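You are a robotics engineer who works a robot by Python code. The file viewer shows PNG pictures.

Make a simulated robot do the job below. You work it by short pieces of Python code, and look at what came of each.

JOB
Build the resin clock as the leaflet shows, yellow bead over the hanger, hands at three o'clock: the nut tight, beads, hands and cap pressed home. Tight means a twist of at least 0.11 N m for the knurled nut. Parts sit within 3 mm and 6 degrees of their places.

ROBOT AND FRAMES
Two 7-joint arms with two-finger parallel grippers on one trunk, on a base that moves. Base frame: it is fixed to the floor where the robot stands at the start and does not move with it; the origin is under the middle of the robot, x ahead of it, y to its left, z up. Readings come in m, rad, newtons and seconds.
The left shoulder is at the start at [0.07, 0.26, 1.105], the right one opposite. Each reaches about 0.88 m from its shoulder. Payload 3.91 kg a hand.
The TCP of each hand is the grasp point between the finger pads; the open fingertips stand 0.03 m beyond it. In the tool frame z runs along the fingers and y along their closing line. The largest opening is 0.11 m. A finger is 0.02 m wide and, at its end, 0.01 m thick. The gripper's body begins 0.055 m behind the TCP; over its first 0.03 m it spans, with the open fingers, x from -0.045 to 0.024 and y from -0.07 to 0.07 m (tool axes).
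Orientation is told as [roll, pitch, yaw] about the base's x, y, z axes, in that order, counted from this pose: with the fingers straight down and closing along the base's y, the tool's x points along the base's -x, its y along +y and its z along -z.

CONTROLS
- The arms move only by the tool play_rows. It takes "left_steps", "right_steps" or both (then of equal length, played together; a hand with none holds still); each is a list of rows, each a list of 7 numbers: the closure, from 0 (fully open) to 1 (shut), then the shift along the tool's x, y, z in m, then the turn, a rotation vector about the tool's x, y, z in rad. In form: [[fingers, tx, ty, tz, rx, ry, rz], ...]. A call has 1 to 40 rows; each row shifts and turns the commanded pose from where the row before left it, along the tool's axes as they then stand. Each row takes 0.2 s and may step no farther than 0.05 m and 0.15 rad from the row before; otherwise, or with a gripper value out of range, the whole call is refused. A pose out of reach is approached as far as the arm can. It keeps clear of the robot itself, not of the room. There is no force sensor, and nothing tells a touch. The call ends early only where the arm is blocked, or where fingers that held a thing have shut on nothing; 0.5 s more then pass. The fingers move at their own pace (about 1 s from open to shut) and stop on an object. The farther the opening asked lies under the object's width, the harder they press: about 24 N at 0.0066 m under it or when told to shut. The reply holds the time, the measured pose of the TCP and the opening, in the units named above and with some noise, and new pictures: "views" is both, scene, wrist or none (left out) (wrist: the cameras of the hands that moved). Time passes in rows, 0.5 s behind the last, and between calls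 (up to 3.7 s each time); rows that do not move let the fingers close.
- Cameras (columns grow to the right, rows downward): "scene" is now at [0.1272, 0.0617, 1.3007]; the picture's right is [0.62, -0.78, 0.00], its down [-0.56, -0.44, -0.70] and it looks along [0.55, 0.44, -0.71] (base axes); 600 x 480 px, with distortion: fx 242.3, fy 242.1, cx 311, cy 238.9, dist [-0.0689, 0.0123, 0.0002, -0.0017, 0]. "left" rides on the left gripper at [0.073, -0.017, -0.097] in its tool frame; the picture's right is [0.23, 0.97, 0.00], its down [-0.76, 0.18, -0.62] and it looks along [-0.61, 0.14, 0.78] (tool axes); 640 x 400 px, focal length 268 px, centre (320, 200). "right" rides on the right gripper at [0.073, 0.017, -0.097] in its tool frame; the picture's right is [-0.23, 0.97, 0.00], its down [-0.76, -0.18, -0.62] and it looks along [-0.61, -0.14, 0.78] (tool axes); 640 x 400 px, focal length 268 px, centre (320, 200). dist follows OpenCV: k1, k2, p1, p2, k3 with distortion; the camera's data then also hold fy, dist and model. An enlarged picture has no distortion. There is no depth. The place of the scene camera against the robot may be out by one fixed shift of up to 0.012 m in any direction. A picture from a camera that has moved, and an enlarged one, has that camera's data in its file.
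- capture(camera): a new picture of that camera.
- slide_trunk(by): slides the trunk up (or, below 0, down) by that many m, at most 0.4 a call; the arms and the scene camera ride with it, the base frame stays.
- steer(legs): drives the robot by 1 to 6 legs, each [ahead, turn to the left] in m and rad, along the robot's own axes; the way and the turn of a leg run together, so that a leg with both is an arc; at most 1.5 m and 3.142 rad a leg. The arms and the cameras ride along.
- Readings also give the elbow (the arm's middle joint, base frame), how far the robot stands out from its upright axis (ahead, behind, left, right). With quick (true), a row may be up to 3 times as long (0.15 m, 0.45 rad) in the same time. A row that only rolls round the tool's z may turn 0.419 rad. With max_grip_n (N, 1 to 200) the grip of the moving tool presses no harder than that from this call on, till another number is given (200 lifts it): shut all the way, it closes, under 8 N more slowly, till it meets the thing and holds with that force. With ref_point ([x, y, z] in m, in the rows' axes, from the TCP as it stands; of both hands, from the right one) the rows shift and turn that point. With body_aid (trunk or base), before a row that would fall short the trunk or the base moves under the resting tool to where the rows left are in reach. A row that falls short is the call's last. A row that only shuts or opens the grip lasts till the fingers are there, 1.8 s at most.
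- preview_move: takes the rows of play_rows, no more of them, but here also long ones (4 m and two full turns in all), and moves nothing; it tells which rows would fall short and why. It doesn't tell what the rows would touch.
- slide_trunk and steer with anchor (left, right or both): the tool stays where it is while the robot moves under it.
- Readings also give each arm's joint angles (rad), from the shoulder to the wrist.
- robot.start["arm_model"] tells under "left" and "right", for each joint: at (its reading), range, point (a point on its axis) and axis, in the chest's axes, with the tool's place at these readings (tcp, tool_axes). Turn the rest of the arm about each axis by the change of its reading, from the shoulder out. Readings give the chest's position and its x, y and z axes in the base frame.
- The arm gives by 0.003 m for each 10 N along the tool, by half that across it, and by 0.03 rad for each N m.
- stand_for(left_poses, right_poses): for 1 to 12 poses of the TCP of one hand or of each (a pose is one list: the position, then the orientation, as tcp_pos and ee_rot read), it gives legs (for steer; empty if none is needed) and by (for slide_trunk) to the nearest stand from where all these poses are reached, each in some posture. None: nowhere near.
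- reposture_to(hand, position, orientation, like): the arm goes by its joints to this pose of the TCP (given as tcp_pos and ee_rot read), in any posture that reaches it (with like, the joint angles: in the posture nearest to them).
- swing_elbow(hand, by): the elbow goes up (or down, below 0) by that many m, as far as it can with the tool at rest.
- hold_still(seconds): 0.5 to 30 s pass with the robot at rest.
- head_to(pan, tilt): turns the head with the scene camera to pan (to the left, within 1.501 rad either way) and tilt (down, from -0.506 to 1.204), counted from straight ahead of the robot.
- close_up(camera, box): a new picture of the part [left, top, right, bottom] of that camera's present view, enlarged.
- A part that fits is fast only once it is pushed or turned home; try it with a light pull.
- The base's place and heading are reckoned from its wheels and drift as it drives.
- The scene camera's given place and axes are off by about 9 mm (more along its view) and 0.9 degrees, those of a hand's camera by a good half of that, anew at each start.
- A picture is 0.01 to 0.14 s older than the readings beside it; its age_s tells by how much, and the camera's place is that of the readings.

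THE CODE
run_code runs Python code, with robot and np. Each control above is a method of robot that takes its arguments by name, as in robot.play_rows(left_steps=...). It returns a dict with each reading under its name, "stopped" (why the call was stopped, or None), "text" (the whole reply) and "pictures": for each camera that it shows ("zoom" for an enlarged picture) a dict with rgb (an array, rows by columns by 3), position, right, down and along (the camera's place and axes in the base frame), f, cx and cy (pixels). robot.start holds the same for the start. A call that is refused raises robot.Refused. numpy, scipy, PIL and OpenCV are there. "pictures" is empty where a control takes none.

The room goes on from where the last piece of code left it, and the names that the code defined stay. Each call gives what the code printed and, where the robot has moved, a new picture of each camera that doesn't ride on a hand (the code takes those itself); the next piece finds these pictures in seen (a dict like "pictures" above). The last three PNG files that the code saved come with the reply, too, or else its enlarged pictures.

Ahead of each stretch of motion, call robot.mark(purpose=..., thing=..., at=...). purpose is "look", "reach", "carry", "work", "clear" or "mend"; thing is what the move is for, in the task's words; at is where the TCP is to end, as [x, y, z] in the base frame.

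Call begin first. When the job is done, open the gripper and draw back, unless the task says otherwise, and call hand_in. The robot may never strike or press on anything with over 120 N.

Request:
begin()

```text
The code runs in /workdir/runs/start0.
time_s: 0.0
left_tcp_pos: [0.3762, 0.4393, 0.9742]
left_ee_rot: [0.0, 0.0, 0.0]
left_width: 0.1101
left_joint angles: [-0.344, 2.215, 0.335, 2.236, -1.114, 0.414, 2.553]
left_elbow: [0.1743, 0.559, 1.3159]
right_tcp_pos: [0.3142, 0.0398, 1.0296]
right_ee_rot: [0.0, 0.0, 0.0]
right_width: 0.11
right_joint angles: [2.082, -0.103, -1.356, 2.037, -1.459, 0.52, -2.487]
right_elbow: [0.3918, -0.1931, 1.2949]
trunk travel left (down, up): [-0.615, 0.325]
robot x, y, heading: [0.0003, 0.0003, -0.004]
stands out: [0.476, 0.284, 0.641, 0.323]
chest position: [0.0006, 0.0007, 1.1062]
chest axes: [[1.0, 0.0, -0.0001], [0.0, 1.0, -0.0002], [0.0001, 0.0002, 1.0]]
head pan, tilt: [0.674, 0.791]
at 0 s; pictures: scene
```

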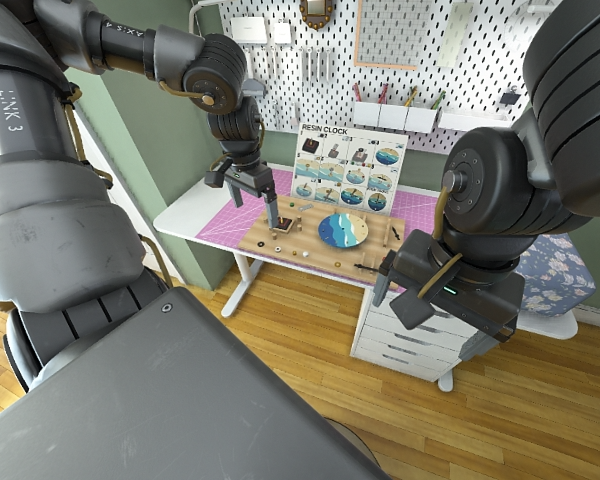

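```python
from PIL import Image
import json
def save(p,name):
    Image.fromarray(np.asarray(p['rgb']).astype(np.uint8)).save(name)
r=robot.close_up(camera='scene',box=[285,118,415,222]); p=r['pictures']['zoom']; save(p,'leaf.png'); print(p['rgb'].shape, {k:v for k,v in p.items() if k!='rgb'})
r=robot.close_up(camera='scene',box=[230,180,420,300]); p=r['pictures']['zoom']; save(p,'tab.png')
print(r['text'])
print(json.dumps(robot.start['arm_model']))
print(robot.start.keys())
```

```text
(479, 600, 3) {'position': array([0.1272, 0.0617, 1.3007]), 'right': array([ 6.232e-01, -7.821e-01,  1.000e-04]), 'down': array([-0.5556, -0.4428, -0.7037]), 'along': array([ 0.5504,  0.4385, -0.7105]), 'f': 1074.6, 'cx': 120.1, 'cy': 553.6, 'age_s': 0.029}
3.11 times; it has an f, cx and cy of its own
{"left": {"at": [-0.34313, 2.21447, 0.33493, 2.23489, -1.11439, 0.41329, 2.55342], "range": [[-1.15192, 2.96706], [-0.40143, 2.56563], [-2.56563, 2.56563], [0.03491, 2.51327], [-1.46608, 1.46608], [-2.00713, 2.00713], [-3.00197, 3.00197]], "point": [[0.0699, 0.1875, 0.0001], [0.0699, 0.2599, 0.0001], [0.0928, 0.3507, 0.0643], [0.1765, 0.5564, 0.2119], [0.35, 0.4217, 0.1307], [0.3759, 0.439, 0.0597], [0.3759, 0.4391, 0.0047]], "axis": [[0.0, -1.0, -0.0002], [0.9418, 0.0001, -0.3363], [-0.2018, -0.7998, -0.5653], [0.0555, 0.567, -0.8219], [-0.7616, -0.5083, -0.402], [-0.5551, 0.8318, 0.0], [-0.0003, -0.0003, 1.0]], "slides": [false, false, false, false, false, false, false], "tcp": [0.376, 0.4391, -0.1303], "tool_axes": [[-1.0, -0.0003, -0.0003], [-0.0003, 1.0, 0.0003], [0.0003, 0.0003, -1.0]]}, "right": {"at": [2.08183, -0.1028, -1.35542, 2.0368, -1.45997, 0.51941, -2.48727], "range": [[-1.15192, 2.96706], [-0.40143, 2.56563], [-2.56563, 2.56563], [0.03491, 2.51327], [-1.46608, 1.46608], [-2.00713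, 2.00713], [-3.00197, 3.00197]], "point": [[0.0699, -0.1881, 0.0], [0.0699, -0.2604, 0.0], [0.1683, -0.2488, 0.0553], [0.3922, -0.1915, 0.1884], [0.2833, 0.0157, 0.1816], [0.3138, 0.0391, 0.1143], [0.3138, 0.0391, 0.0593]], "axis": [[0.0, -1.0, -0.0002], [0.4892, 0.0002, -0.8722], [0.8676, 0.1026, 0.4866], [-0.4587, -0.2127, 0.8627], [0.6887, 0.5283, 0.4965], [-0.6087, 0.7934, 0.0002], [0.0, 0.0003, -1.0]], "slides": [false, false, false, false, false, false, false], "tcp": [0.3138, 0.0392, -0.0757], "tool_axes": [[-1.0, -0.0001, 0.0], [-0.0001, 1.0, 0.0003], [0.0, 0.0003, -1.0]]}}
dict_keys(['stopped', 'text', 'time_s', 'left_tcp_pos', 'left_ee_rot', 'left_width', 'left_joint angles', 'left_elbow', 'right_tcp_pos', 'right_ee_rot', 'right_width', 'right_joint angles', 'right_elbow', 'trunk travel left (down, up)', 'robot x, y, heading', 'stands out', 'chest position', 'chest axes', 'head pan, tilt', 'pictures', 'arm_model'])
at 0 s; pictures: leaf.png, tab.png
```

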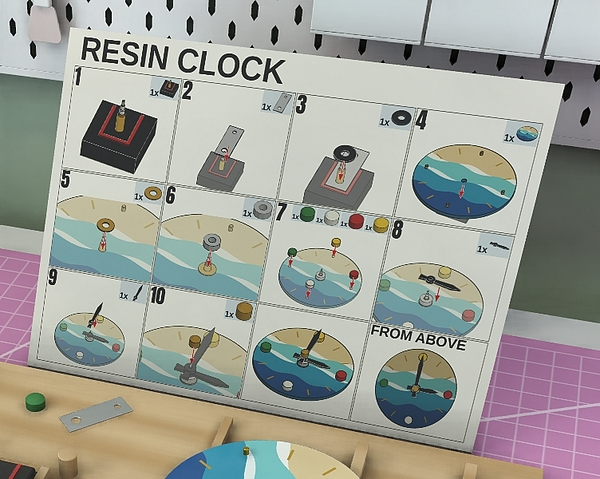

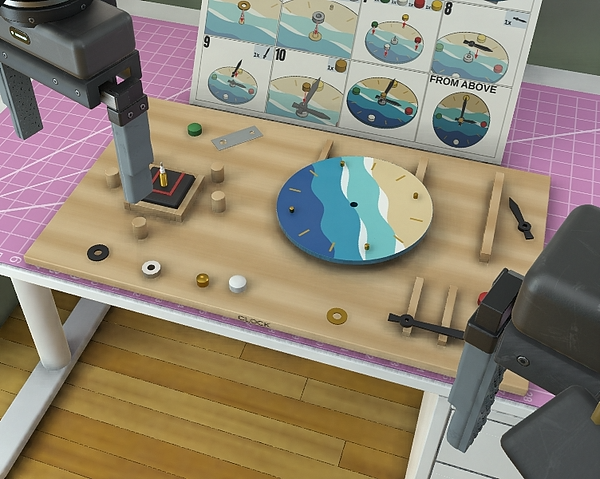

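```python
def zoom(box,name,cam='scene'):
    r=robot.close_up(camera=cam,box=box); p=r['pictures']['zoom']; 
    if name: save(p,name)
    return p
zoom([295,128,355,176],'a.png');zoom([345,133,405,181],'b.png');zoom([290,156,350,204],'c.png')
```

```text
at 0 s; pictures: a.png, b.png, c.png
```

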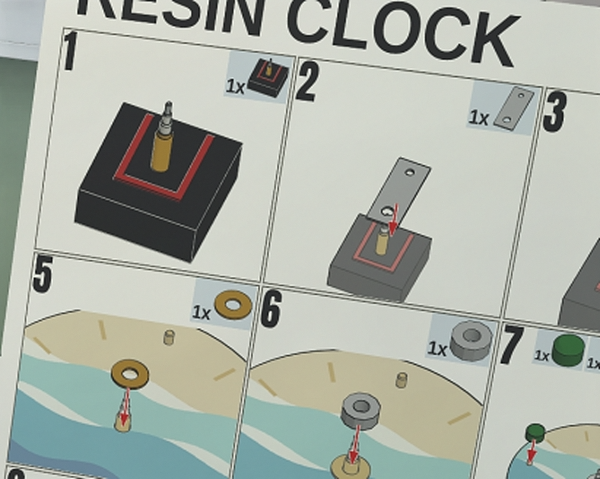

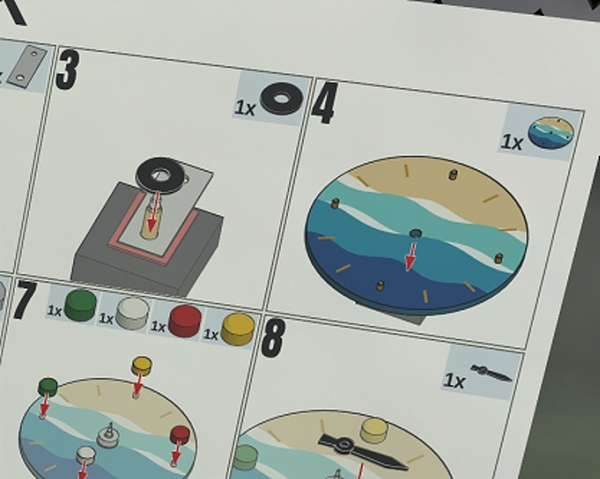

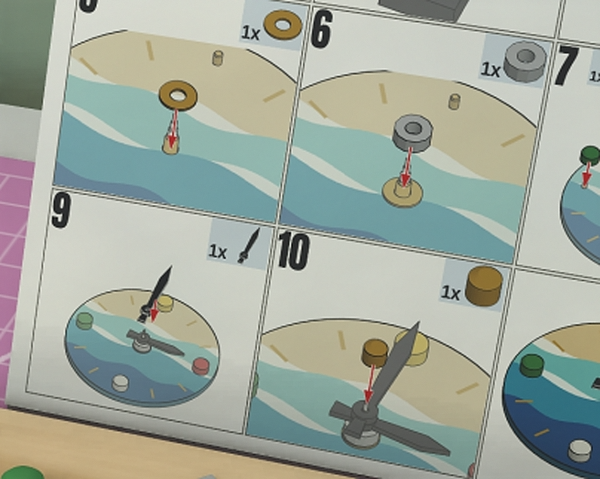

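```python
zoom([338,160,398,208],'a.png');zoom([338,182,388,222],'b.png');zoom([358,184,398,216],'c.png')
```

```text
at 0 s; pictures: a.png, b.png, c.png
```

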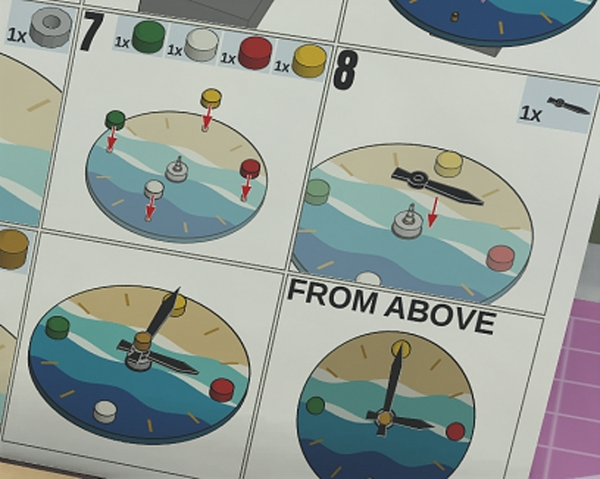

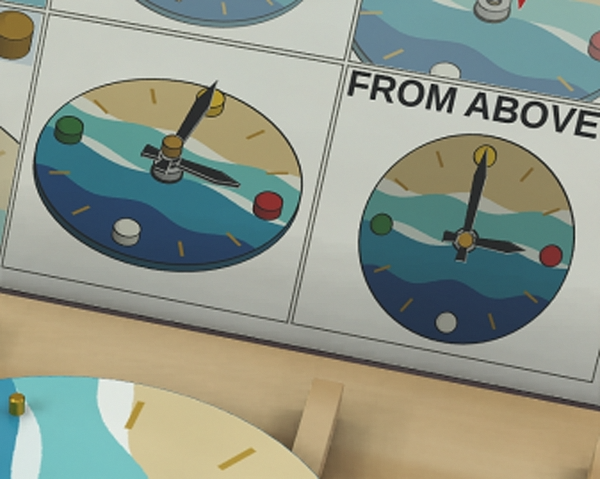

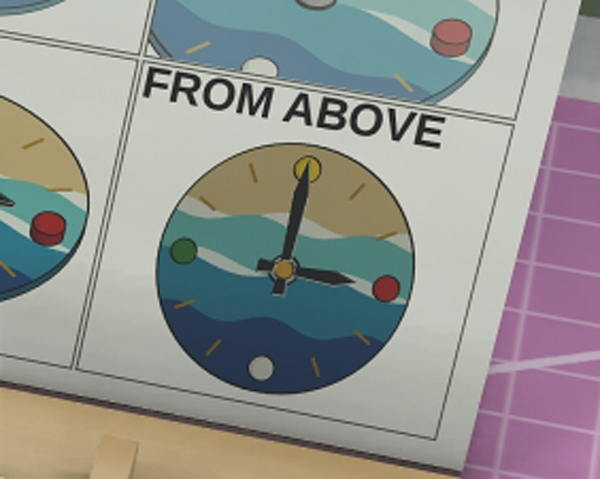

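```python
zoom([250,205,310,253],'a.png');
pl=robot.capture(camera='left')['pictures']['left']; pr=robot.capture(camera='right')['pictures']['right']
save(pl,'b.png');save(pr,'c.png')
for p in (pl,pr): print({k:v for k,v in p.items() if k!='rgb'})
```

```text
{'position': array([0.3033, 0.424 , 1.073 ]), 'right': array([-0.2274,  0.9738, -0.0011]), 'down': array([0.7619, 0.1787, 0.6226]), 'along': array([ 0.6065,  0.1407, -0.7825]), 'f': 268.5, 'cx': 320.0, 'cy': 200.0, 'age_s': 0.027}
{'position': array([0.2415, 0.0566, 1.1283]), 'right': array([ 2.267e-01,  9.740e-01, -7.000e-04]), 'down': array([ 0.7626, -0.177 ,  0.6223]), 'along': array([ 0.6059, -0.1417, -0.7828]), 'f': 268.5, 'cx': 320.0, 'cy': 200.0, 'age_s': 0.041}
at 0 s; pictures: a.png, b.png, c.png
```

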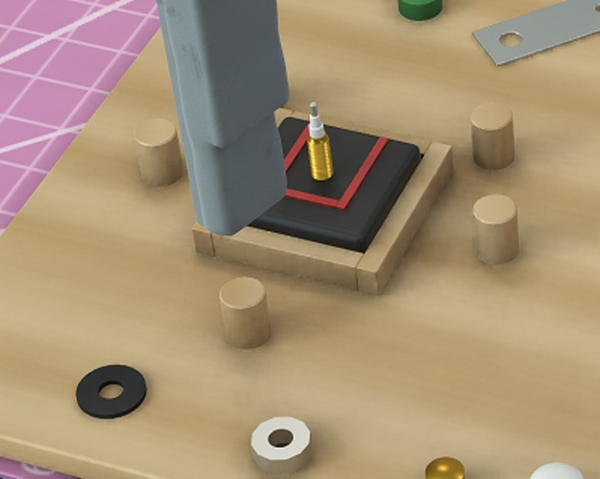

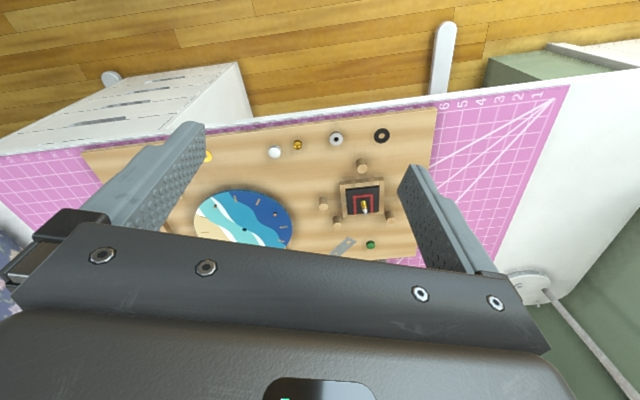

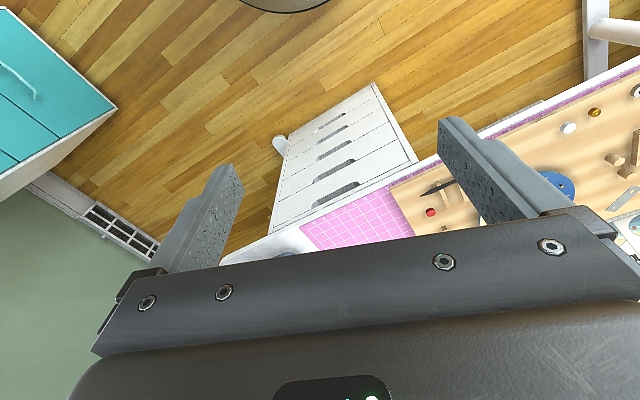

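```python
L1=zoom([310,110,430,260],'a.png','left'); 
S1=zoom([340,215,420,279],'b.png'); R1=zoom([385,150,505,250],'c.png','right')
for p in (L1,S1,R1): print(p['rgb'].shape,{k:v for k,v in p.items() if k!='rgb'})
```

```text
(400, 640, 3) {'position': array([0.3033, 0.424 , 1.073 ]), 'right': array([-0.2274,  0.9738, -0.0011]), 'down': array([0.7619, 0.1787, 0.6226]), 'along': array([ 0.6065,  0.1407, -0.7825]), 'f': 716.1, 'cx': 186.7, 'cy': 240.0, 'age_s': 0.027}
(479, 600, 3) {'position': array([0.1272, 0.0617, 1.3007]), 'right': array([ 6.232e-01, -7.821e-01,  1.000e-04]), 'down': array([-0.5556, -0.4428, -0.7037]), 'along': array([ 0.5504,  0.4385, -0.7105]), 'f': 1774.3, 'cx': -212.5, 'cy': 178.6, 'age_s': 0.029}
(400, 640, 3) {'position': array([0.2415, 0.0566, 1.1283]), 'right': array([ 2.267e-01,  9.740e-01, -7.000e-04]), 'down': array([ 0.7626, -0.177 ,  0.6223]), 'along': array([ 0.6059, -0.1417, -0.7828]), 'f': 1074.1, 'cx': -180.0, 'cy': 200.0, 'age_s': 0.041}
at 0 s; pictures: a.png, b.png, c.png
```

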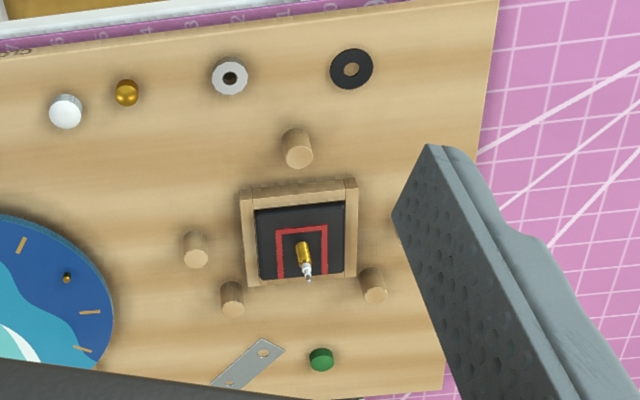

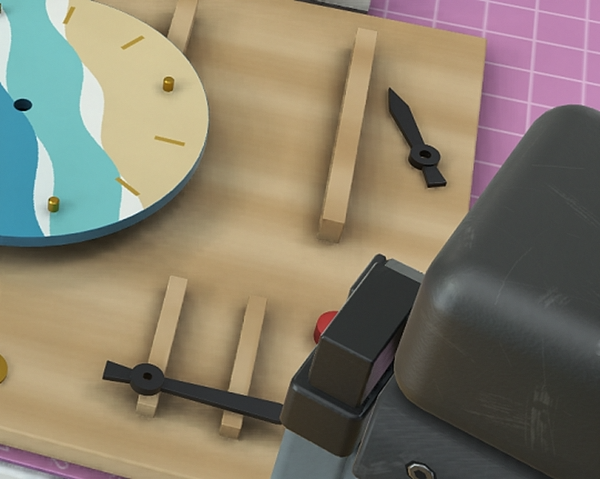

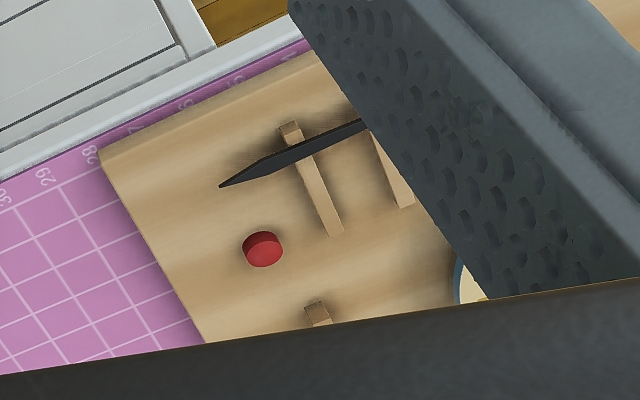

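```python
L2=zoom([150,130,310,260],'a.png','left'); 
R2=zoom([520,60,640,240],'b.png','right'); S2=zoom([230,180,330,260],'c.png')
for p in (L2,R2,S2): print(p['rgb'].shape,{k:v for k,v in p.items() if k!='rgb'})
```

```text
(400, 640, 3) {'position': array([0.3033, 0.424 , 1.073 ]), 'right': array([-0.2274,  0.9738, -0.0011]), 'down': array([0.7619, 0.1787, 0.6226]), 'along': array([ 0.6065,  0.1407, -0.7825]), 'f': 826.3, 'cx': 596.9, 'cy': 215.4, 'age_s': 0.027}
(400, 640, 3) {'position': array([0.2415, 0.0566, 1.1283]), 'right': array([ 2.267e-01,  9.740e-01, -7.000e-04]), 'down': array([ 0.7626, -0.177 ,  0.6223]), 'along': array([ 0.6059, -0.1417, -0.7828]), 'f': 596.7, 'cx': -71.1, 'cy': 311.1, 'age_s': 0.041}
(479, 600, 3) {'position': array([0.1272, 0.0617, 1.3007]), 'right': array([ 6.232e-01, -7.821e-01,  1.000e-04]), 'down': array([-0.5556, -0.4428, -0.7037]), 'along': array([ 0.5504,  0.4385, -0.7105]), 'f': 1434.8, 'cx': 485.4, 'cy': 352.6, 'age_s': 0.029}
at 0 s; pictures: a.png, b.png, c.png
```

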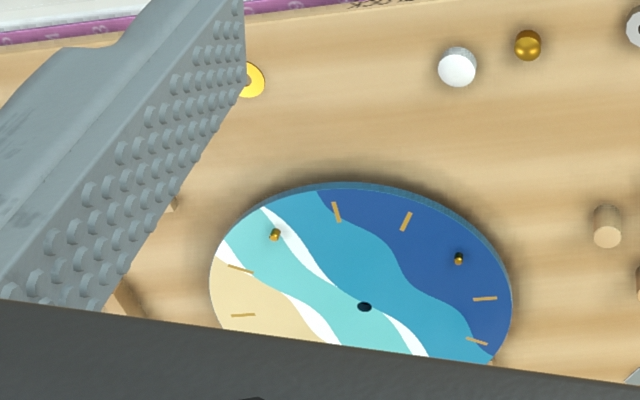

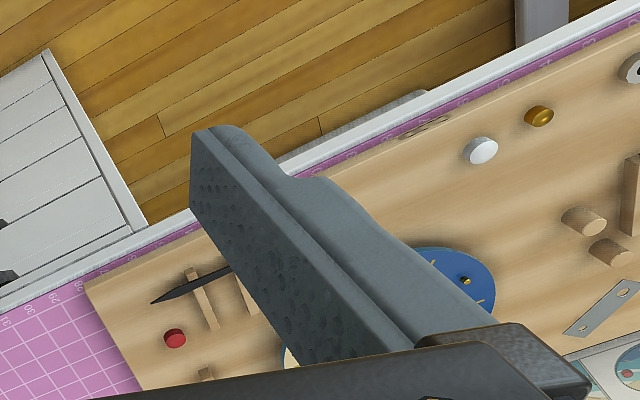

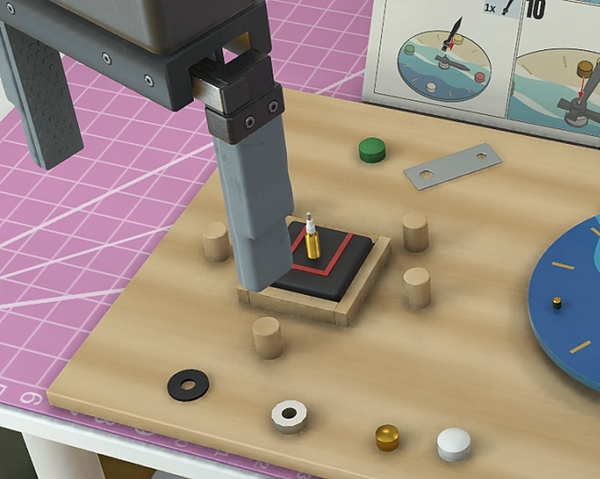

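```python
def ray(p,u,v):
    d=p['along']+p['right']*(u-p['cx'])/p['f']+p['down']*(v-p['cy'])/p['f']
    return np.array(p['position'],float),d/np.linalg.norm(d)
def tri(*obs):
    A=np.zeros((3,3));b=np.zeros(3);rs=[]
    for p,u,v in obs:
        o,d=ray(p,u,v);M=np.eye(3)-np.outer(d,d);A+=M;b+=M@o;rs.append((o,M))
    x=np.linalg.solve(A,b)
    return x,[round(float(np.linalg.norm(M@(x-o))),4) for o,M in rs]
def onz(p,u,v,z):
    o,d=ray(p,u,v);return o+d*(z-o[2])/d[2]
def proj(p,X):
    X=np.asarray(X,float)-p['position'];z=X@p['along']
    return np.stack([p['cx']+p['f']*(X@p['right'])/z,p['cy']+p['f']*(X@p['down'])/z],-1)
np.set_printoptions(precision=4,suppress=True,linewidth=150)
print('rubber',tri((L1,351,68),(S2,188,384)))
print('nut',tri((L1,229,78),(S2,289,413)))
print('cap',tri((L1,126,95),(S2,387,433),(R2,541,116)))
print('white',tri((L1,65,113),(S2,454,440),(R2,483,152)))
print('green',tri((L1,321,362),(S2,372,146)))
print('hanger hole',tri((L1,263,353),(S2,426,174),(R2,622,292)))
print('tip',tri((L1,308,280),(S2,309,212)))
print('corner',tri((L1,498,1),(S2,48,394)))
print('dial hole',tri((L2,364,306),(S1,22,104)))
print('dial pin',tri((L2,274,236),(S1,54,201)))
print('red',tri((R1,263,252),(S1,335,323)))
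```

```text
rubber (array([0.4581, 0.5506, 0.701 ]), [0.0066, 0.0066])
nut (array([0.477 , 0.4861, 0.7044]), [0.0054, 0.0054])
cap (array([0.4889, 0.4298, 0.7206]), [0.0037, 0.0096, 0.0062])
white (array([0.5081, 0.399 , 0.7202]), [0.0039, 0.0096, 0.0062])
green (array([0.7111, 0.6309, 0.6818]), [0.0048, 0.0048])
hanger hole (array([0.6819, 0.5668, 0.7106]), [0.0054, 0.0103, 0.0061])
tip (array([0.5853, 0.5676, 0.7359]), [0.0053, 0.0053])
corner (array([0.4044, 0.6106, 0.7003]), [0.0066, 0.0066])
dial hole (array([0.6901, 0.3661, 0.7116]), [0.0035, 0.0035])
dial pin (array([0.6367, 0.3151, 0.7202]), [0.0034, 0.0034])
red (array([0.6026, 0.1754, 0.768 ]), [0.0069, 0.0069])
at 0 s; pictures: none, as the robot has not moved
```

```python
S3=zoom([140,150,300,278],'a.png'); S4=zoom([370,170,600,354],'b.png'); S5=zoom([290,180,420,284],'c.png')
for nm,p,u,v in [('FL',S2,48,394),('BR',S1,486,36),('FR',R1,98,147),('hour hub',S1,425,155),('hour tip',S1,390,88),('min hub',S1,147,376),('min tip',R1,220,187),('red',R1,263,252),('BL',L1,443,390),('FL',L1,498,1)]:
    print(nm,onz(p,u,v,0.71))
```

```text
FL [0.4056 0.5985 0.71  ]
BR [0.8864 0.2118 0.71  ]
FR [0.5638 0.1178 0.71  ]
hour hub [0.7858 0.1994 0.71  ]
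hour tip [0.8194 0.2329 0.71  ]
min hub [0.5877 0.2345 0.71  ]
min tip [0.6019 0.1747 0.71  ]
red [0.6506 0.1963 0.71  ]
BL [0.6842 0.717  0.71  ]
FL [0.3961 0.6088 0.71  ]
at 0 s; pictures: a.png, b.png, c.png
```

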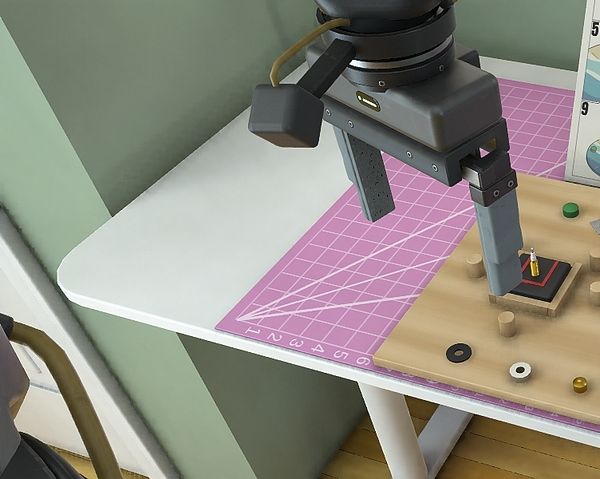

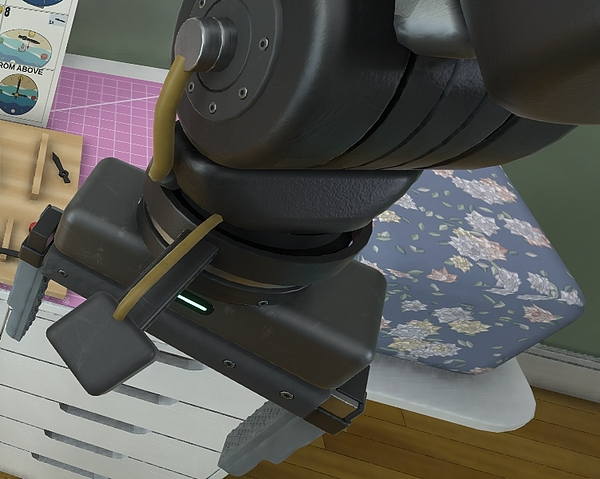

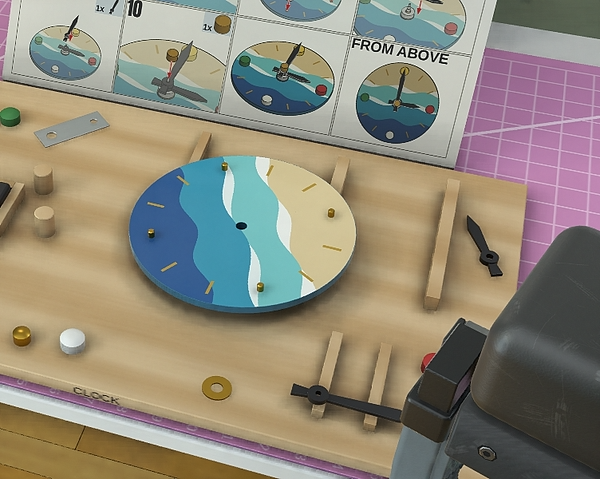

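```python
from scipy.spatial.transform import Rotation as Rot
from scipy.optimize import least_squares
AM=robot.start['arm_model']
R0=np.diag([-1.,1,-1])
def Rof(rpy): return Rot.from_euler('xyz',rpy).as_matrix()@R0
def rpyof(R): return Rot.from_matrix(R@R0.T).as_euler('xyz')
def rv(v): return Rot.from_rotvec(v).as_matrix()
def Rz(a): return rv([0,0,a])
def rod(ax,a):
    K=np.array([[0,-ax[2],ax[1]],[ax[2],0,-ax[0]],[-ax[1],ax[0],0]])
    return np.eye(3)+np.sin(a)*K+(1-np.cos(a))*K@K
AMn={h:dict(at=np.array(m['at']),pt=np.array(m['point']),ax=np.array(m['axis'])/np.linalg.norm(m['axis'],axis=1)[:,None],tcp=np.array(m['tcp']),T=np.array(m['tool_axes']).T,rg=np.array(m['range'])) for h,m in AM.items()}
def fk(h,q,full=False):
    m=AMn[h];R=np.eye(3);t=np.zeros(3);P=[];A=[]
    for i in range(7):
        P.append(R@m['pt'][i]+t);A.append(R@m['ax'][i])
        Ri=rod(m['ax'][i],q[i]-m['at'][i]);ti=m['pt'][i]-Ri@m['pt'][i]
        t=R@ti+t;R=R@Ri
    if full: return R@m['tcp']+t,R@m['T'],np.array(P),np.array(A)
    return R@m['tcp']+t,R@m['T']
def ik(h,p,R,q0,it=150):
    q=np.array(q0,float);rg=AMn[h]['rg'];mid=rg.mean(1);hw=(rg[:,1]-rg[:,0])/2
    for k in range(it):
        x,Rx,P,A=fk(h,q,True)
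        e=np.r_[p-x,0.3*Rot.from_matrix(R@Rx.T).as_rotvec()]
        J=np.vstack([np.cross(A,x-P).T,0.3*A.T])
        Jp=J.T@np.linalg.inv(J@J.T+1e-4*np.eye(6))
        g=-((q-mid)/hw)**3*0.1*(k<it-20)
        dq=Jp@e+(np.eye(7)-Jp@J)@g
        dq*=min(1,0.2/(np.abs(dq).max()+1e-9))
        q=np.clip(q+dq,rg[:,0],rg[:,1])
    return q,np.linalg.norm(e)
print(fk('left',robot.start['left_joint angles']))
TH=np.radians(20.5)
nv=np.array([np.cos(TH),np.sin(TH),0]);lv=np.array([-np.sin(TH),np.cos(TH),0])
pts=dict(shaft=[.585,.568],rubber=[.458,.55],nut=[.477,.486],cap=[.495,.435],white=[.513,.403],green=[.69,.615],hanger=[.70,.555],dial=[.69,.366],hour=[.79,.205],minute=[.59,.23],red=[.65,.196])
for k,v in pts.items(): print(k,round(np.dot(v,nv[:2]),3),round(np.dot(v,lv[:2]),3))
for h in ('left',):
  for cz in (1.106,1.0):
    for (x,y) in [(0.35,0.2),(0.45,0.2),(0.55,0.2),(0.62,0.2),(0.4,0),(0.55,0),(0.4,-0.15),(0.55,-0.2)]:
        q,e=ik(h,np.array([x,y,0.745-cz]),Rof([0,0,0]),AMn[h]['at'])
        print(cz,x,y,q.round(2),round(e,4))
```

```text
(array([ 0.3756,  0.4388, -0.1306]), array([[-1.    ,  0.0014, -0.0015],
       [ 0.0014,  1.    ,  0.0002],
       [ 0.0015,  0.0002, -1.    ]]))
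shaft 0.747 0.327
rubber 0.622 0.355
nut 0.617 0.288
cap 0.616 0.234
white 0.622 0.198
green 0.862 0.334
hanger 0.85 0.275
dial 0.774 0.101
hour 0.812 -0.085
minute 0.633 0.009
red 0.677 -0.044
1.106 0.35 0.2 [-1.15  2.57  0.74  2.39 -0.88 -0.36  3.  ] 0.1334
1.106 0.45 0.2 [-1.15  2.57  0.81  2.06 -0.87 -0.1   3.  ] 0.1292
1.106 0.55 0.2 [-1.15  2.57  0.78  1.7  -0.81  0.13  2.9 ] 0.174
1.106 0.62 0.2 [-1.15  2.57  0.77  1.44 -0.8   0.28  2.78] 0.2256
1.106 0.4 0 [-1.15  2.57  1.13  2.21 -1.19 -0.19  3.  ] 0.3063
1.106 0.55 0 [-1.15  2.57  1.12  1.73 -1.07  0.01  3.  ] 0.3429
1.106 0.4 -0.15 [-1.15  2.57  1.26  2.18 -1.3  -0.14  3.  ] 0.4425
1.106 0.55 -0.2 [-1.15  2.57  1.32  1.74 -1.28 -0.06  3.  ] 0.5285
1.0 0.35 0.2 [-1.06  2.57  0.86  2.51 -0.91 -0.1   3.  ] 0.1051
1.0 0.45 0.2 [-1.15  2.57  1.07  2.12 -1.14  0.1   3.  ] 0.0511
1.0 0.55 0.2 [-1.15  2.57  1.01  1.72 -1.1   0.25  2.86] 0.1
1.0 0.62 0.2 [-1.15  2.57  0.97  1.42 -1.09  0.36  2.69] 0.1604
1.0 0.4 0 [-1.15  2.57  1.32  2.22 -1.26  0.03  3.  ] 0.2369
1.0 0.55 0 [-1.15  2.57  1.27  1.7  -1.23  0.17  3.  ] 0.2832
1.0 0.4 -0.15 [-1.15  2.57  1.42  2.15 -1.34  0.03  3.  ] 0.3819
1.0 0.55 -0.2 [-1.15  2.57  1.43  1.69 -1.36  0.08  3.  ] 0.4779
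at 0 s; pictures: none, as the robot has not moved
```

```python
rng=np.random.default_rng(0)
def allik(h,p,R,n=20):
    rg=AMn[h]['rg'];out=[]
    for i in range(n):
        q,e=ik(h,p,R,rng.uniform(rg[:,0],rg[:,1]))
        if e<1e-3 and not any(np.abs(q-o).max()<0.4 for o in out): out.append(q)
    return out
for h,s in (('left',1),('right',-1)):
  for cz in (1.106,1.25):
    for (x,y) in [(0.4,0.2),(0.55,0.2),(0.5,-0.1)]:
        for q in allik(h,np.array([x,s*y,0.745-cz]),Rof([0,0,0]),12):
            print(h,cz,x,s*y,q.round(2),'elbow',(fk(h,q,True)[2][3]+[0,0,cz]).round(2))
```

```text
left 1.106 0.55 0.2 [ 1.49  0.43 -1.77  1.51 -1.33 -0.06  2.66] elbow [0.43 0.39 1.07]
left 1.106 0.5 -0.1 [ 0.61 -0.38 -0.73  1.28  0.38 -2.01  0.45] elbow [0.29 0.1  0.84]
left 1.106 0.5 -0.1 [ 1.39 -0.31 -1.63  0.96 -1.47 -0.14  2.83] elbow [0.41 0.12 1.04]
left 1.25 0.4 0.2 [ 0.06  0.15 -0.46  1.86  0.54 -1.89 -0.06] elbow [0.12 0.3  0.88]
left 1.25 0.4 0.2 [ 1.03  0.53 -1.67  1.79 -1.29 -0.53  2.78] elbow [0.36 0.42 1.07]
left 1.25 0.55 0.2 [ 1.04  0.35 -1.39  1.1  -1.32 -0.43  2.23] elbow [0.39 0.36 1.07]
left 1.25 0.55 0.2 [ 0.42 -0.03 -0.27  1.32  0.51 -1.75 -0.24] elbow [0.25 0.24 0.92]
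left 1.25 0.55 0.2 [ 0.4  -0.06 -0.02  1.34 -0.31 -1.74  0.35] elbow [0.24 0.24 0.91]
left 1.25 0.5 -0.1 [ 0.52 -0.4  -0.6   0.93  0.06 -1.57  0.64] elbow [0.26 0.1  0.97]
left 1.25 0.5 -0.1 [ 0.65 -0.36 -0.54  0.78 -0.77 -1.48  1.4 ] elbow [0.3  0.11 0.99]
right 1.106 0.55 -0.2 [ 1.49  0.43 -1.77  1.51 -1.33 -0.06  2.66] elbow [ 0.43 -0.39  1.07]
right 1.106 0.5 0.1 [ 0.6  -0.4  -0.67  1.29  0.24 -2.    0.54] elbow [ 0.28 -0.1   0.84]
right 1.25 0.4 -0.2 [ 1.03  0.53 -1.67  1.79 -1.29 -0.53  2.78] elbow [ 0.36 -0.42  1.07]
right 1.25 0.4 -0.2 [ 0.03  0.1  -0.37  1.87  0.36 -1.88  0.02] elbow [ 0.11 -0.29  0.87]
right 1.25 0.55 -0.2 [ 1.04  0.35 -1.38  1.1  -1.32 -0.43  2.23] elbow [ 0.39 -0.36  1.07]
right 1.25 0.55 -0.2 [ 0.41 -0.03 -0.26  1.32  0.47 -1.75 -0.21] elbow [ 0.25 -0.24  0.92]
right 1.25 0.55 -0.2 [ 0.39 -0.05 -0.11  1.35 -0.02 -1.74  0.14] elbow [ 0.24 -0.24  0.91]
right 1.25 0.5 0.1 [ 0.59 -0.37 -0.53  0.85 -0.56 -1.53  1.19] elbow [ 0.29 -0.11  0.98]
right 1.25 0.5 0.1 [ 0.53 -0.39 -0.57  0.93 -0.13 -1.57  0.81] elbow [ 0.27 -0.1   0.97]
at 0 s; pictures: none, as the robot has not moved
```

```python
def margin(h,q):
    rg=AMn[h]['rg'];return np.minimum(q-rg[:,0],rg[:,1]-q)
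qd=np.array([0.3,0.05,-0.3,1.4,0.1,-1.7,0.0])
for cz in (1.2,1.25,1.3):
  for z in (0.74,0.86):
    print('chest',cz,'z',z)
    for x in (0.3,0.35,0.4,0.45,0.5,0.55,0.6,0.65):
        s=''
        for y in (-0.2,-0.1,-0.05,0,0.05,0.1,0.2,0.3,0.4):
            q,e=ik('left',np.array([x,y,z-cz]),Rof([0,0,0]),qd,80)
            s+=(' %4.2f(%+.1f)'%(margin('left',q)[:6].min(),q[6]) if e<1e-3 else '     --    ')
        print(x,s)
```

```text
chest 1.2 z 0.74
0.3      --     0.05(+0.9) 0.01(+0.8)     --         --         --         --         --         --    
0.35      --     0.08(+0.7) 0.04(+0.7) 0.00(+0.6)     --         --         --         --         --    
0.4      --     0.12(+0.6) 0.08(+0.6) 0.04(+0.5) 0.01(+0.4)     --         --         --         --    
0.45      --     0.06(+0.6) 0.13(+0.5) 0.09(+0.4) 0.05(+0.3) 0.03(+0.2) 0.00(-0.0) 0.00(-0.2) 0.03(-0.5)
0.5      --     0.01(+0.6) 0.10(+0.4) 0.15(+0.3) 0.11(+0.2) 0.08(+0.2) 0.05(-0.0) 0.05(-0.2) 0.08(-0.4)
0.55      --         --     0.05(+0.5) 0.14(+0.3) 0.20(+0.2) 0.16(+0.1) 0.12(-0.0) 0.12(-0.2) 0.15(-0.4)
0.6      --         --     0.02(+0.6) 0.09(+0.4) 0.17(+0.3) 0.23(+0.1) 0.22(-0.0) 0.22(-0.2) 0.25(-0.3)
0.65      --         --         --     0.04(+0.5) 0.15(+0.4) 0.21(+0.3) 0.33(+0.0) 0.35(-0.1) 0.40(-0.2)
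chest 1.2 z 0.86
0.3      --         --         --         --         --         --         --         --         --    
0.35      --         --         --         --         --         --         --         --         --    
0.4      --         --         --         --         --         --         --         --         --    
0.45      --         --         --         --         --         --         --         --         --    
0.5      --         --         --         --         --         --         --         --         --    
0.55      --         --         --         --         --         --         --         --         --    
0.6      --         --     0.01(+0.3) 0.03(+0.2)     --         --         --         --         --    
0.65      --         --         --     0.06(+0.3) 0.12(+0.2) 0.07(+0.1) 0.01(-0.1) 0.01(-0.2) 0.06(-0.3)
chest 1.25 z 0.74
0.3      --     0.20(+0.8) 0.17(+0.8) 0.15(+0.7) 0.14(+0.6) 0.14(+0.5) 0.16(+0.1) 0.16(-0.3) 0.14(-0.7)
0.35      --     0.17(+0.7) 0.19(+0.7) 0.16(+0.6) 0.15(+0.5) 0.14(+0.4) 0.14(+0.1) 0.14(-0.3) 0.14(-0.6)
0.4      --     0.11(+0.7) 0.21(+0.6) 0.19(+0.5) 0.17(+0.4) 0.15(+0.3) 0.14(+0.0) 0.14(-0.3) 0.15(-0.5)
0.45      --     0.05(+0.6) 0.15(+0.5) 0.24(+0.4) 0.21(+0.3) 0.19(+0.2) 0.16(-0.0) 0.16(-0.3) 0.18(-0.5)
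0.5      --     0.01(+0.7) 0.09(+0.5) 0.18(+0.4) 0.25(+0.3) 0.24(+0.2) 0.21(-0.0) 0.21(-0.2) 0.23(-0.4)
0.55      --         --     0.05(+0.6) 0.13(+0.4) 0.20(+0.3) 0.26(+0.2) 0.28(-0.0) 0.28(-0.2) 0.31(-0.3)
0.6      --         --         --     0.10(+0.6) 0.17(+0.4) 0.23(+0.3) 0.34(+0.0) 0.37(-0.1) 0.41(-0.2)
0.65      --         --         --         --         --     0.22(+0.4) 0.34(+0.2) 0.45(-0.0) 0.54(-0.2)
chest 1.25 z 0.86
0.3      --         --         --         --         --         --         --         --         --    
0.35      --         --         --         --         --         --         --         --         --    
0.4      --         --         --         --         --         --         --         --         --    
0.45      --         --         --         --         --         --         --         --         --    
0.5      --     0.01(+0.5) 0.01(+0.4)     --         --         --         --         --         --    
0.55      --         --     0.06(+0.4) 0.04(+0.3)     --         --         --         --         --    
0.6      --         --     0.01(+0.4) 0.10(+0.3) 0.11(+0.2) 0.06(+0.1) 0.02(-0.1) 0.02(-0.2) 0.05(-0.3)
0.65      --         --         --     0.06(+0.4) 0.14(+0.2) 0.20(+0.1) 0.15(-0.0) 0.14(-0.2) 0.19(-0.3)
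chest 1.3 z 0.74
0.3      --     0.21(+0.8) 0.31(+0.8) 0.31(+0.7) 0.30(+0.6) 0.31(+0.4) 0.32(+0.1) 0.32(-0.4) 0.31(-0.7)
0.35      --     0.15(+0.7) 0.25(+0.7) 0.33(+0.6) 0.31(+0.5) 0.30(+0.3) 0.30(+0.0) 0.30(-0.3) 0.30(-0.6)
0.4      --     0.10(+0.7) 0.19(+0.6) 0.27(+0.5) 0.33(+0.4) 0.32(+0.3) 0.30(-0.0) 0.30(-0.3) 0.31(-0.5)
0.45      --     0.05(+0.7) 0.14(+0.6) 0.21(+0.5) 0.28(+0.3) 0.33(+0.2) 0.33(-0.0) 0.33(-0.2) 0.34(-0.4)
0.5      --     0.00(+0.9) 0.09(+0.7) 0.17(+0.5) 0.23(+0.4) 0.29(+0.2) 0.37(+0.0) 0.37(-0.2) 0.39(-0.3)
0.55      --         --     0.04(+0.7) 0.13(+0.6) 0.20(+0.4) 0.26(+0.3) 0.35(+0.1) 0.43(-0.1) 0.47(-0.2)
0.6      --         --         --         --     0.17(+0.5) 0.24(+0.4) 0.35(+0.2) 0.45(-0.0) 0.57(-0.1)
0.65      --         --         --         --         --         --     0.19(+0.1) 0.28(-0.0)     --    
chest 1.3 z 0.86
0.3      --         --         --         --         --         --         --         --         --    
0.35      --     0.02(+0.7)     --         --         --         --         --         --         --    
0.4      --     0.07(+0.6) 0.01(+0.6)     --         --         --         --         --         --    
0.45      --     0.07(+0.6) 0.07(+0.5) 0.02(+0.4)     --         --         --         --         --    
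0.5      --     0.01(+0.5) 0.11(+0.4) 0.09(+0.3) 0.05(+0.3) 0.02(+0.2)     --         --     0.02(-0.4)
0.55      --         --     0.05(+0.4) 0.14(+0.3) 0.14(+0.2) 0.10(+0.1) 0.06(-0.0) 0.06(-0.2) 0.10(-0.4)
0.6      --         --     0.02(+0.5) 0.09(+0.4) 0.17(+0.2) 0.21(+0.1) 0.16(-0.0) 0.16(-0.2) 0.19(-0.3)
0.65      --         --         --     0.07(+0.6) 0.14(+0.4) 0.21(+0.2) 0.29(+0.0) 0.28(-0.1) 0.34(-0.2)
at 0 s; pictures: none, as the robot has not moved
```

```python
import cv2
P0=robot.start['pictures']['scene'];print({k:v for k,v in P0.items() if k!='rgb'})
def undist(p,u,v):
    K=np.array([[p['f'],0,p['cx']],[0,p.get('fy',p['f']),p['cy']],[0,0,1.]])
    x=cv2.undistortPoints(np.array([[[u,v]]],float),K,np.array(p['dist'],float))[0,0]
    return x[0]*p['f']+p['cx'],x[1]*p['f']+p['cy']
def nl(X): return np.array([X@nv,X@lv,X[2]]).round(3)
for nm,u,v,z in [('drawer L',352,357,0),('drawer R',435,381,0),('foot L',226,316,0.02),('foot R',446,391,0.02),('wall corner',213,290,0),('wall2',185,281,0),('desk FL',155,224,0.69),('desk front',300,268,0.69)]:
    print(nm,nl(onz(P0,*undist(P0,u,v),z)))
for nm,u,v,z in [('foot',446,22,0.02),('wall',490,58,0),('wall',548,46,0),('wall',640,42,0),('desk',640,70,0.69),('desk',0,153,0.69),('drawer',237,63,0)]:
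    print(nm,nl(onz(pl,u,v,z)))
print('base',onz(pr,285,12,0.25),onz(pr,285,12,0.1))
zoom([0,0,300,400],'a.png');zoom([420,0,640,140],'b.png','left');
```

```text
{'position': array([0.1272, 0.0617, 1.3007]), 'right': array([ 0.6232, -0.7821,  0.0001]), 'down': array([-0.5556, -0.4428, -0.7037]), 'along': array([ 0.5504,  0.4385, -0.7105]), 'f': 242.3, 'cx': 311.0, 'cy': 238.9, 'fy': 242.1, 'dist': array([-0.0689,  0.0123,  0.0002, -0.0017,  0.    ]), 'model': 'radial', 'age_s': 0.029}
drawer L [ 0.616 -0.055  0.   ]
drawer R [ 0.621 -0.472  0.   ]
foot L [0.606 0.675 0.02 ]
foot R [ 0.583 -0.516  0.02 ]
wall corner [0.742 0.859 0.   ]
wall2 [0.741 1.076 0.   ]
desk FL [0.606 0.801 0.69 ]
desk front [0.581 0.193 0.69 ]
foot [0.576 0.688 0.02 ]
wall [0.71 0.87 0.  ]
wall [0.697 1.061 0.   ]
wall [0.725 1.373 0.   ]
desk [0.572 0.697 0.69 ]
desk [ 0.574 -0.245  0.69 ]
drawer [ 0.61  -0.037  0.   ]
base [ 0.2721 -0.0477  0.25  ] [ 0.2773 -0.0655  0.1   ]
at 0 s; pictures: a.png, b.png
```

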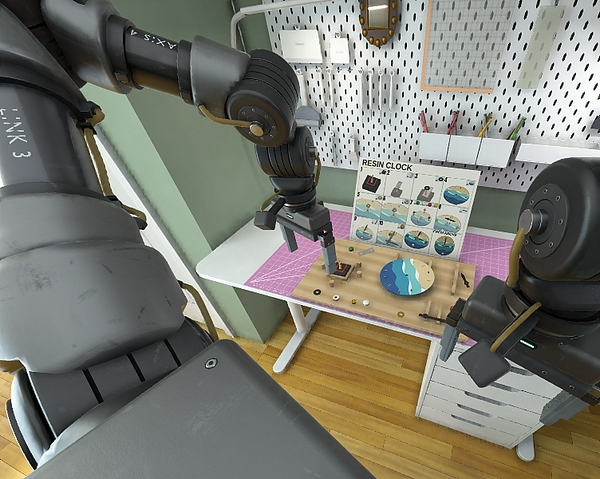

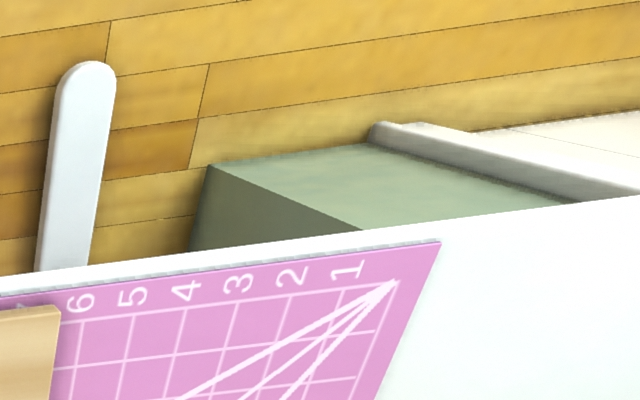

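```python
Z=np.array([0,0,1.])
def obsR(l,el=38):
    e=np.radians(el);z=-l*np.cos(e)-Z*np.sin(e);x=l*np.sin(e)-Z*np.cos(e);return np.column_stack([x,np.cross(z,x),z])
cz=1.28;hd=np.radians(23);B=0.26*nv+0.35*lv
print(B,np.degrees(np.arctan2(B[1],B[0])),np.linalg.norm(B))
def toch(p,R): return Rz(-hd)@(p-B-Z*cz),Rz(-hd)@R
Ro=obsR(lv)
q,e=ik('left',*toch(0.747*nv+0.53*lv+0.82*Z,Ro),[0.3,0.05,-0.3,1.4,0.5,-1.7,-1.5]);print(q,e)
q,e=ik('left',*toch(0.747*nv+0.53*lv+0.82*Z,Ro),[0.3,0.05,-0.3,1.4,-0.5,-1.7,1.5]);print(q,e)
qL,e=ik('left',np.array([0.38,0.17,0.88-cz]),Rz(-hd)@Ro,q);print(qL,e,fk('left',qL,True)[2]+[0,0,cz])
for k,v in pts.items():
    for z in (0.73,0.84):
        q,e=ik('right',*toch(np.r_[v,z],Rof([0,0,TH])),qd);print(k,z,q.round(2),round(e,4))
for yaw in (-0.8,0.8):
    q,e=ik('right',*toch(np.r_[pts['shaft'],0.78],Rof([0,0,TH+yaw])),qd);print(yaw,q.round(2),round(e,4))
```

```text
[0.121  0.4189 0.    ] 73.8929251873925 0.43600458713183277
[ 0.5212 -0.4014  0.9081  1.4802  0.0598 -2.0071 -2.2342] 0.06367902644346256
[ 0.8433  0.6829 -1.2885  1.4003 -0.8302  0.3179  0.4695] 1.3984311535714536e-16
[ 0.6725  0.9412 -1.1621  1.973  -0.7926  0.1004  0.6681] 3.6112336371783e-16 [[0.0699 0.1875 1.2801]
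 [0.0699 0.2599 1.2801]
 [0.1115 0.3517 1.2278]
 [0.2327 0.5491 1.0957]
 [0.3843 0.3768 1.0493]
 [0.3866 0.3196 0.997 ]
 [0.3847 0.2763 0.9631]]
shaft 0.73 [ 0.31 -0.16 -0.48  1.28  0.13 -1.62  0.42] 0.0
shaft 0.84 [ 0.39 -0.11 -0.63  1.57  0.38 -1.97  0.31] 0.0
rubber 0.73 [ 0.11 -0.05 -0.81  1.59  0.3  -1.71  0.55] 0.0
rubber 0.84 [ 0.21 -0.04 -0.86  1.88  0.28 -2.01  0.64] 0.0206
nut 0.73 [ 0.03  0.05 -0.72  1.73  0.36 -1.74  0.4 ] 0.0
nut 0.84 [ 0.14  0.08 -0.76  2.03  0.3  -2.01  0.53] 0.0314
cap 0.73 [-0.03  0.1  -0.61  1.81  0.42 -1.74  0.25] 0.0
cap 0.84 [ 0.08  0.16 -0.67  2.11  0.35 -2.01  0.4 ] 0.0354
white 0.73 [-0.06  0.12 -0.51  1.83  0.44 -1.74  0.12] 0.0
white 0.84 [ 0.05  0.19 -0.58  2.14  0.38 -2.01  0.29] 0.0362
green 0.73 [ 0.76 -0.22 -0.36  0.52 -0.34 -1.28  0.78] 0.0
green 0.84 [ 0.65 -0.24 -0.36  1.05  0.17 -1.75  0.3 ] 0.0
hanger 0.73 [ 0.59 -0.13 -0.25  0.86 -0.31 -1.45  0.63] 0.0
hanger 0.84 [ 0.57 -0.14 -0.36  1.24  0.3  -1.83  0.13] 0.0
dial 0.73 [ 0.25  0.01 -0.03  1.42  0.21 -1.67 -0.13] 0.0
dial 0.84 [ 0.31  0.1  -0.16  1.7   0.35 -2.01 -0.15] 0.0038
hour 0.73 [ 0.42  0.18  0.39  1.11 -0.15 -1.56 -0.24] 0.0
hour 0.84 [ 0.43  0.21  0.29  1.43  0.18 -1.91 -0.47] 0.0
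minute 0.73 [-0.1   0.07  0.12  1.82  0.47 -1.74 -0.53] 0.0
minute 0.84 [-0.06  0.19  0.08  2.13  0.38 -2.01 -0.35] 0.0361
red 0.73 [ 0.04  0.06  0.32  1.66  0.31 -1.73 -0.58] 0.0
red 0.84 [ 0.07  0.16  0.27  1.95  0.28 -2.01 -0.48] 0.0259
-0.8 [ 0.35 -0.13 -0.61  1.41  0.44 -1.79  1.02] 0.0
0.8 [ 0.33 -0.14 -0.53  1.43  0.22 -1.78 -0.42] 0.0
at 0 s; pictures: none, as the robot has not moved
```

```python
robot.mark(purpose='reach',thing='the stand in front of the clock movement',at=[0.38,0.17,0.90])
r=robot.slide_trunk(by=0.18);print(r['text'])
r=robot.reposture_to(hand='left',position=[0.38,0.17,0.90],orientation=rpyof(Rz(-hd)@Ro).tolist(),like=qL.tolist());print(r['text'])
r=robot.head_to(pan=1.2,tilt=0.85);print(r['text'])
```

```text
time_s: 2.8
left_tcp_pos: [0.3763, 0.4395, 1.1527]
left_ee_rot: [-0.002, 0.0, 0.0]
left_width: 0.1101
left_joint angles: [-0.342, 2.215, 0.333, 2.234, -1.114, 0.415, 2.552]
left_elbow: [0.1742, 0.5589, 1.4972]
right_tcp_pos: [0.3148, 0.0401, 1.2091]
right_ee_rot: [0.0, 0.0, 0.0]
right_width: 0.11
right_joint angles: [2.082, -0.103, -1.356, 2.035, -1.459, 0.52, -2.489]
right_elbow: [0.3895, -0.1944, 1.4727]
trunk travel left (down, up): [-0.795, 0.145]
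robot x, y, heading: [0.0003, 0.0003, -0.004]
stands out: [0.476, 0.284, 0.641, 0.323]
chest position: [0.0006, 0.0008, 1.2842]
chest axes: [[1.0, 0.0, -0.0005], [0.0, 1.0, -0.0004], [0.0005, 0.0004, 1.0]]
head pan, tilt: [0.674, 0.791]
time_s: 5.9
left_tcp_pos: [0.3797, 0.1695, 0.9011]
left_ee_rot: [-0.005, -0.908, -1.608]
left_width: 0.1101
left_joint angles: [0.677, 0.951, -1.127, 2.011, -0.822, 0.094, 0.71]
left_elbow: [0.2345, 0.5505, 1.1054]
right_tcp_pos: [0.3143, 0.0398, 1.2099]
right_ee_rot: [0.0, 0.0, 0.0]
right_width: 0.11
right_joint angles: [2.082, -0.103, -1.356, 2.037, -1.459, 0.518, -2.489]
right_elbow: [0.3934, -0.1908, 1.4741]
trunk travel left (down, up): [-0.795, 0.145]
robot x, y, heading: [0.0003, 0.0003, -0.004]
stands out: [0.476, 0.284, 0.63, 0.323]
chest position: [-0.0003, 0.0014, 1.2849]
chest axes: [[1.0, 0.0, 0.0], [0.0, 1.0, -0.0003], [0.0, 0.0003, 1.0]]
head pan, tilt: [0.674, 0.791]
time_s: 7.3
left_tcp_pos: [0.3802, 0.1694, 0.9011]
left_ee_rot: [-0.004, -0.908, -1.61]
left_width: 0.1101
left_joint angles: [0.679, 0.949, -1.127, 2.011, -0.822, 0.094, 0.709]
left_elbow: [0.2345, 0.5505, 1.1054]
right_tcp_pos: [0.3145, 0.0396, 1.2099]
right_ee_rot: [0.0, 0.0, 0.0]
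right_width: 0.11
right_joint angles: [2.082, -0.103, -1.356, 2.037, -1.459, 0.52, -2.489]
right_elbow: [0.3934, -0.1908, 1.4741]
trunk travel left (down, up): [-0.795, 0.145]
robot x, y, heading: [0.0003, 0.0003, -0.004]
stands out: [0.476, 0.284, 0.63, 0.323]
chest position: [-0.0002, 0.0013, 1.2849]
chest axes: [[1.0, 0.0, -0.0002], [0.0, 1.0, -0.0002], [0.0002, 0.0002, 1.0]]
head pan, tilt: [1.201, 0.85]
at 7 s; pictures: scene
```

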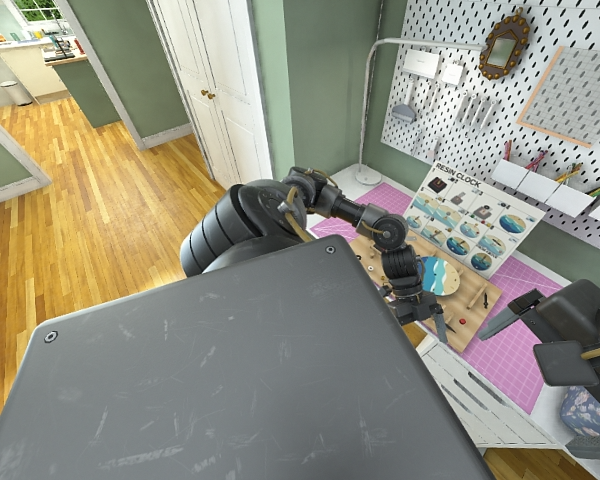

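```python
robot.mark(purpose='reach',thing='the stand in front of the clock movement',at=[0.395,0.578,1.21])
r=robot.steer(legs=[[0,1.293],[0.436,0],[0,-0.888]]);print(r['text'])
r=robot.head_to(pan=-0.35,tilt=0.95);print(r['text'])
pl=robot.capture(camera='left')['pictures']['left']; pr=robot.capture(camera='right')['pictures']['right']
save(pl,'b.png');save(pr,'c.png')
```

```text
time_s: 15.8
left_tcp_pos: [0.4039, 0.7195, 0.9014]
left_ee_rot: [-0.007, -0.904, -1.21]
left_width: 0.1101
left_joint angles: [0.677, 0.951, -1.126, 2.011, -0.824, 0.096, 0.709]
left_elbow: [0.1194, 1.0127, 1.1043]
right_tcp_pos: [0.3926, 0.5727, 1.208]
right_ee_rot: [0.0, -0.001, 0.399]
right_width: 0.11
right_joint angles: [2.082, -0.103, -1.356, 2.037, -1.459, 0.518, -2.487]
right_elbow: [0.5557, 0.3878, 1.477]
trunk travel left (down, up): [-0.795, 0.145]
robot x, y, heading: [0.116, 0.4151, 0.4]
stands out: [0.476, 0.284, 0.629, 0.323]
chest position: [0.1191, 0.415, 1.2851]
chest axes: [[0.9218, 0.3875, -0.0003], [-0.3875, 0.9218, 0.0002], [0.0004, 0.0, 1.0]]
head pan, tilt: [1.201, 0.852]
time_s: 17.8
left_tcp_pos: [0.4035, 0.7198, 0.9014]
left_ee_rot: [-0.007, -0.904, -1.21]
left_width: 0.1101
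left_joint angles: [0.677, 0.951, -1.126, 2.011, -0.824, 0.096, 0.709]
left_elbow: [0.1194, 1.0127, 1.1043]
right_tcp_pos: [0.3922, 0.5731, 1.208]
right_ee_rot: [0.0, -0.001, 0.399]
right_width: 0.11
right_joint angles: [2.082, -0.103, -1.356, 2.037, -1.459, 0.518, -2.487]
right_elbow: [0.5557, 0.3878, 1.477]
trunk travel left (down, up): [-0.795, 0.145]
robot x, y, heading: [0.1159, 0.4151, 0.4]
stands out: [0.476, 0.284, 0.63, 0.323]
chest position: [0.1187, 0.4153, 1.2851]
chest axes: [[0.9217, 0.3878, -0.0001], [-0.3878, 0.9217, -0.0002], [0.0, 0.0003, 1.0]]
head pan, tilt: [-0.351, 0.948]
at 18 s; pictures: scene, b.png, c.png
```

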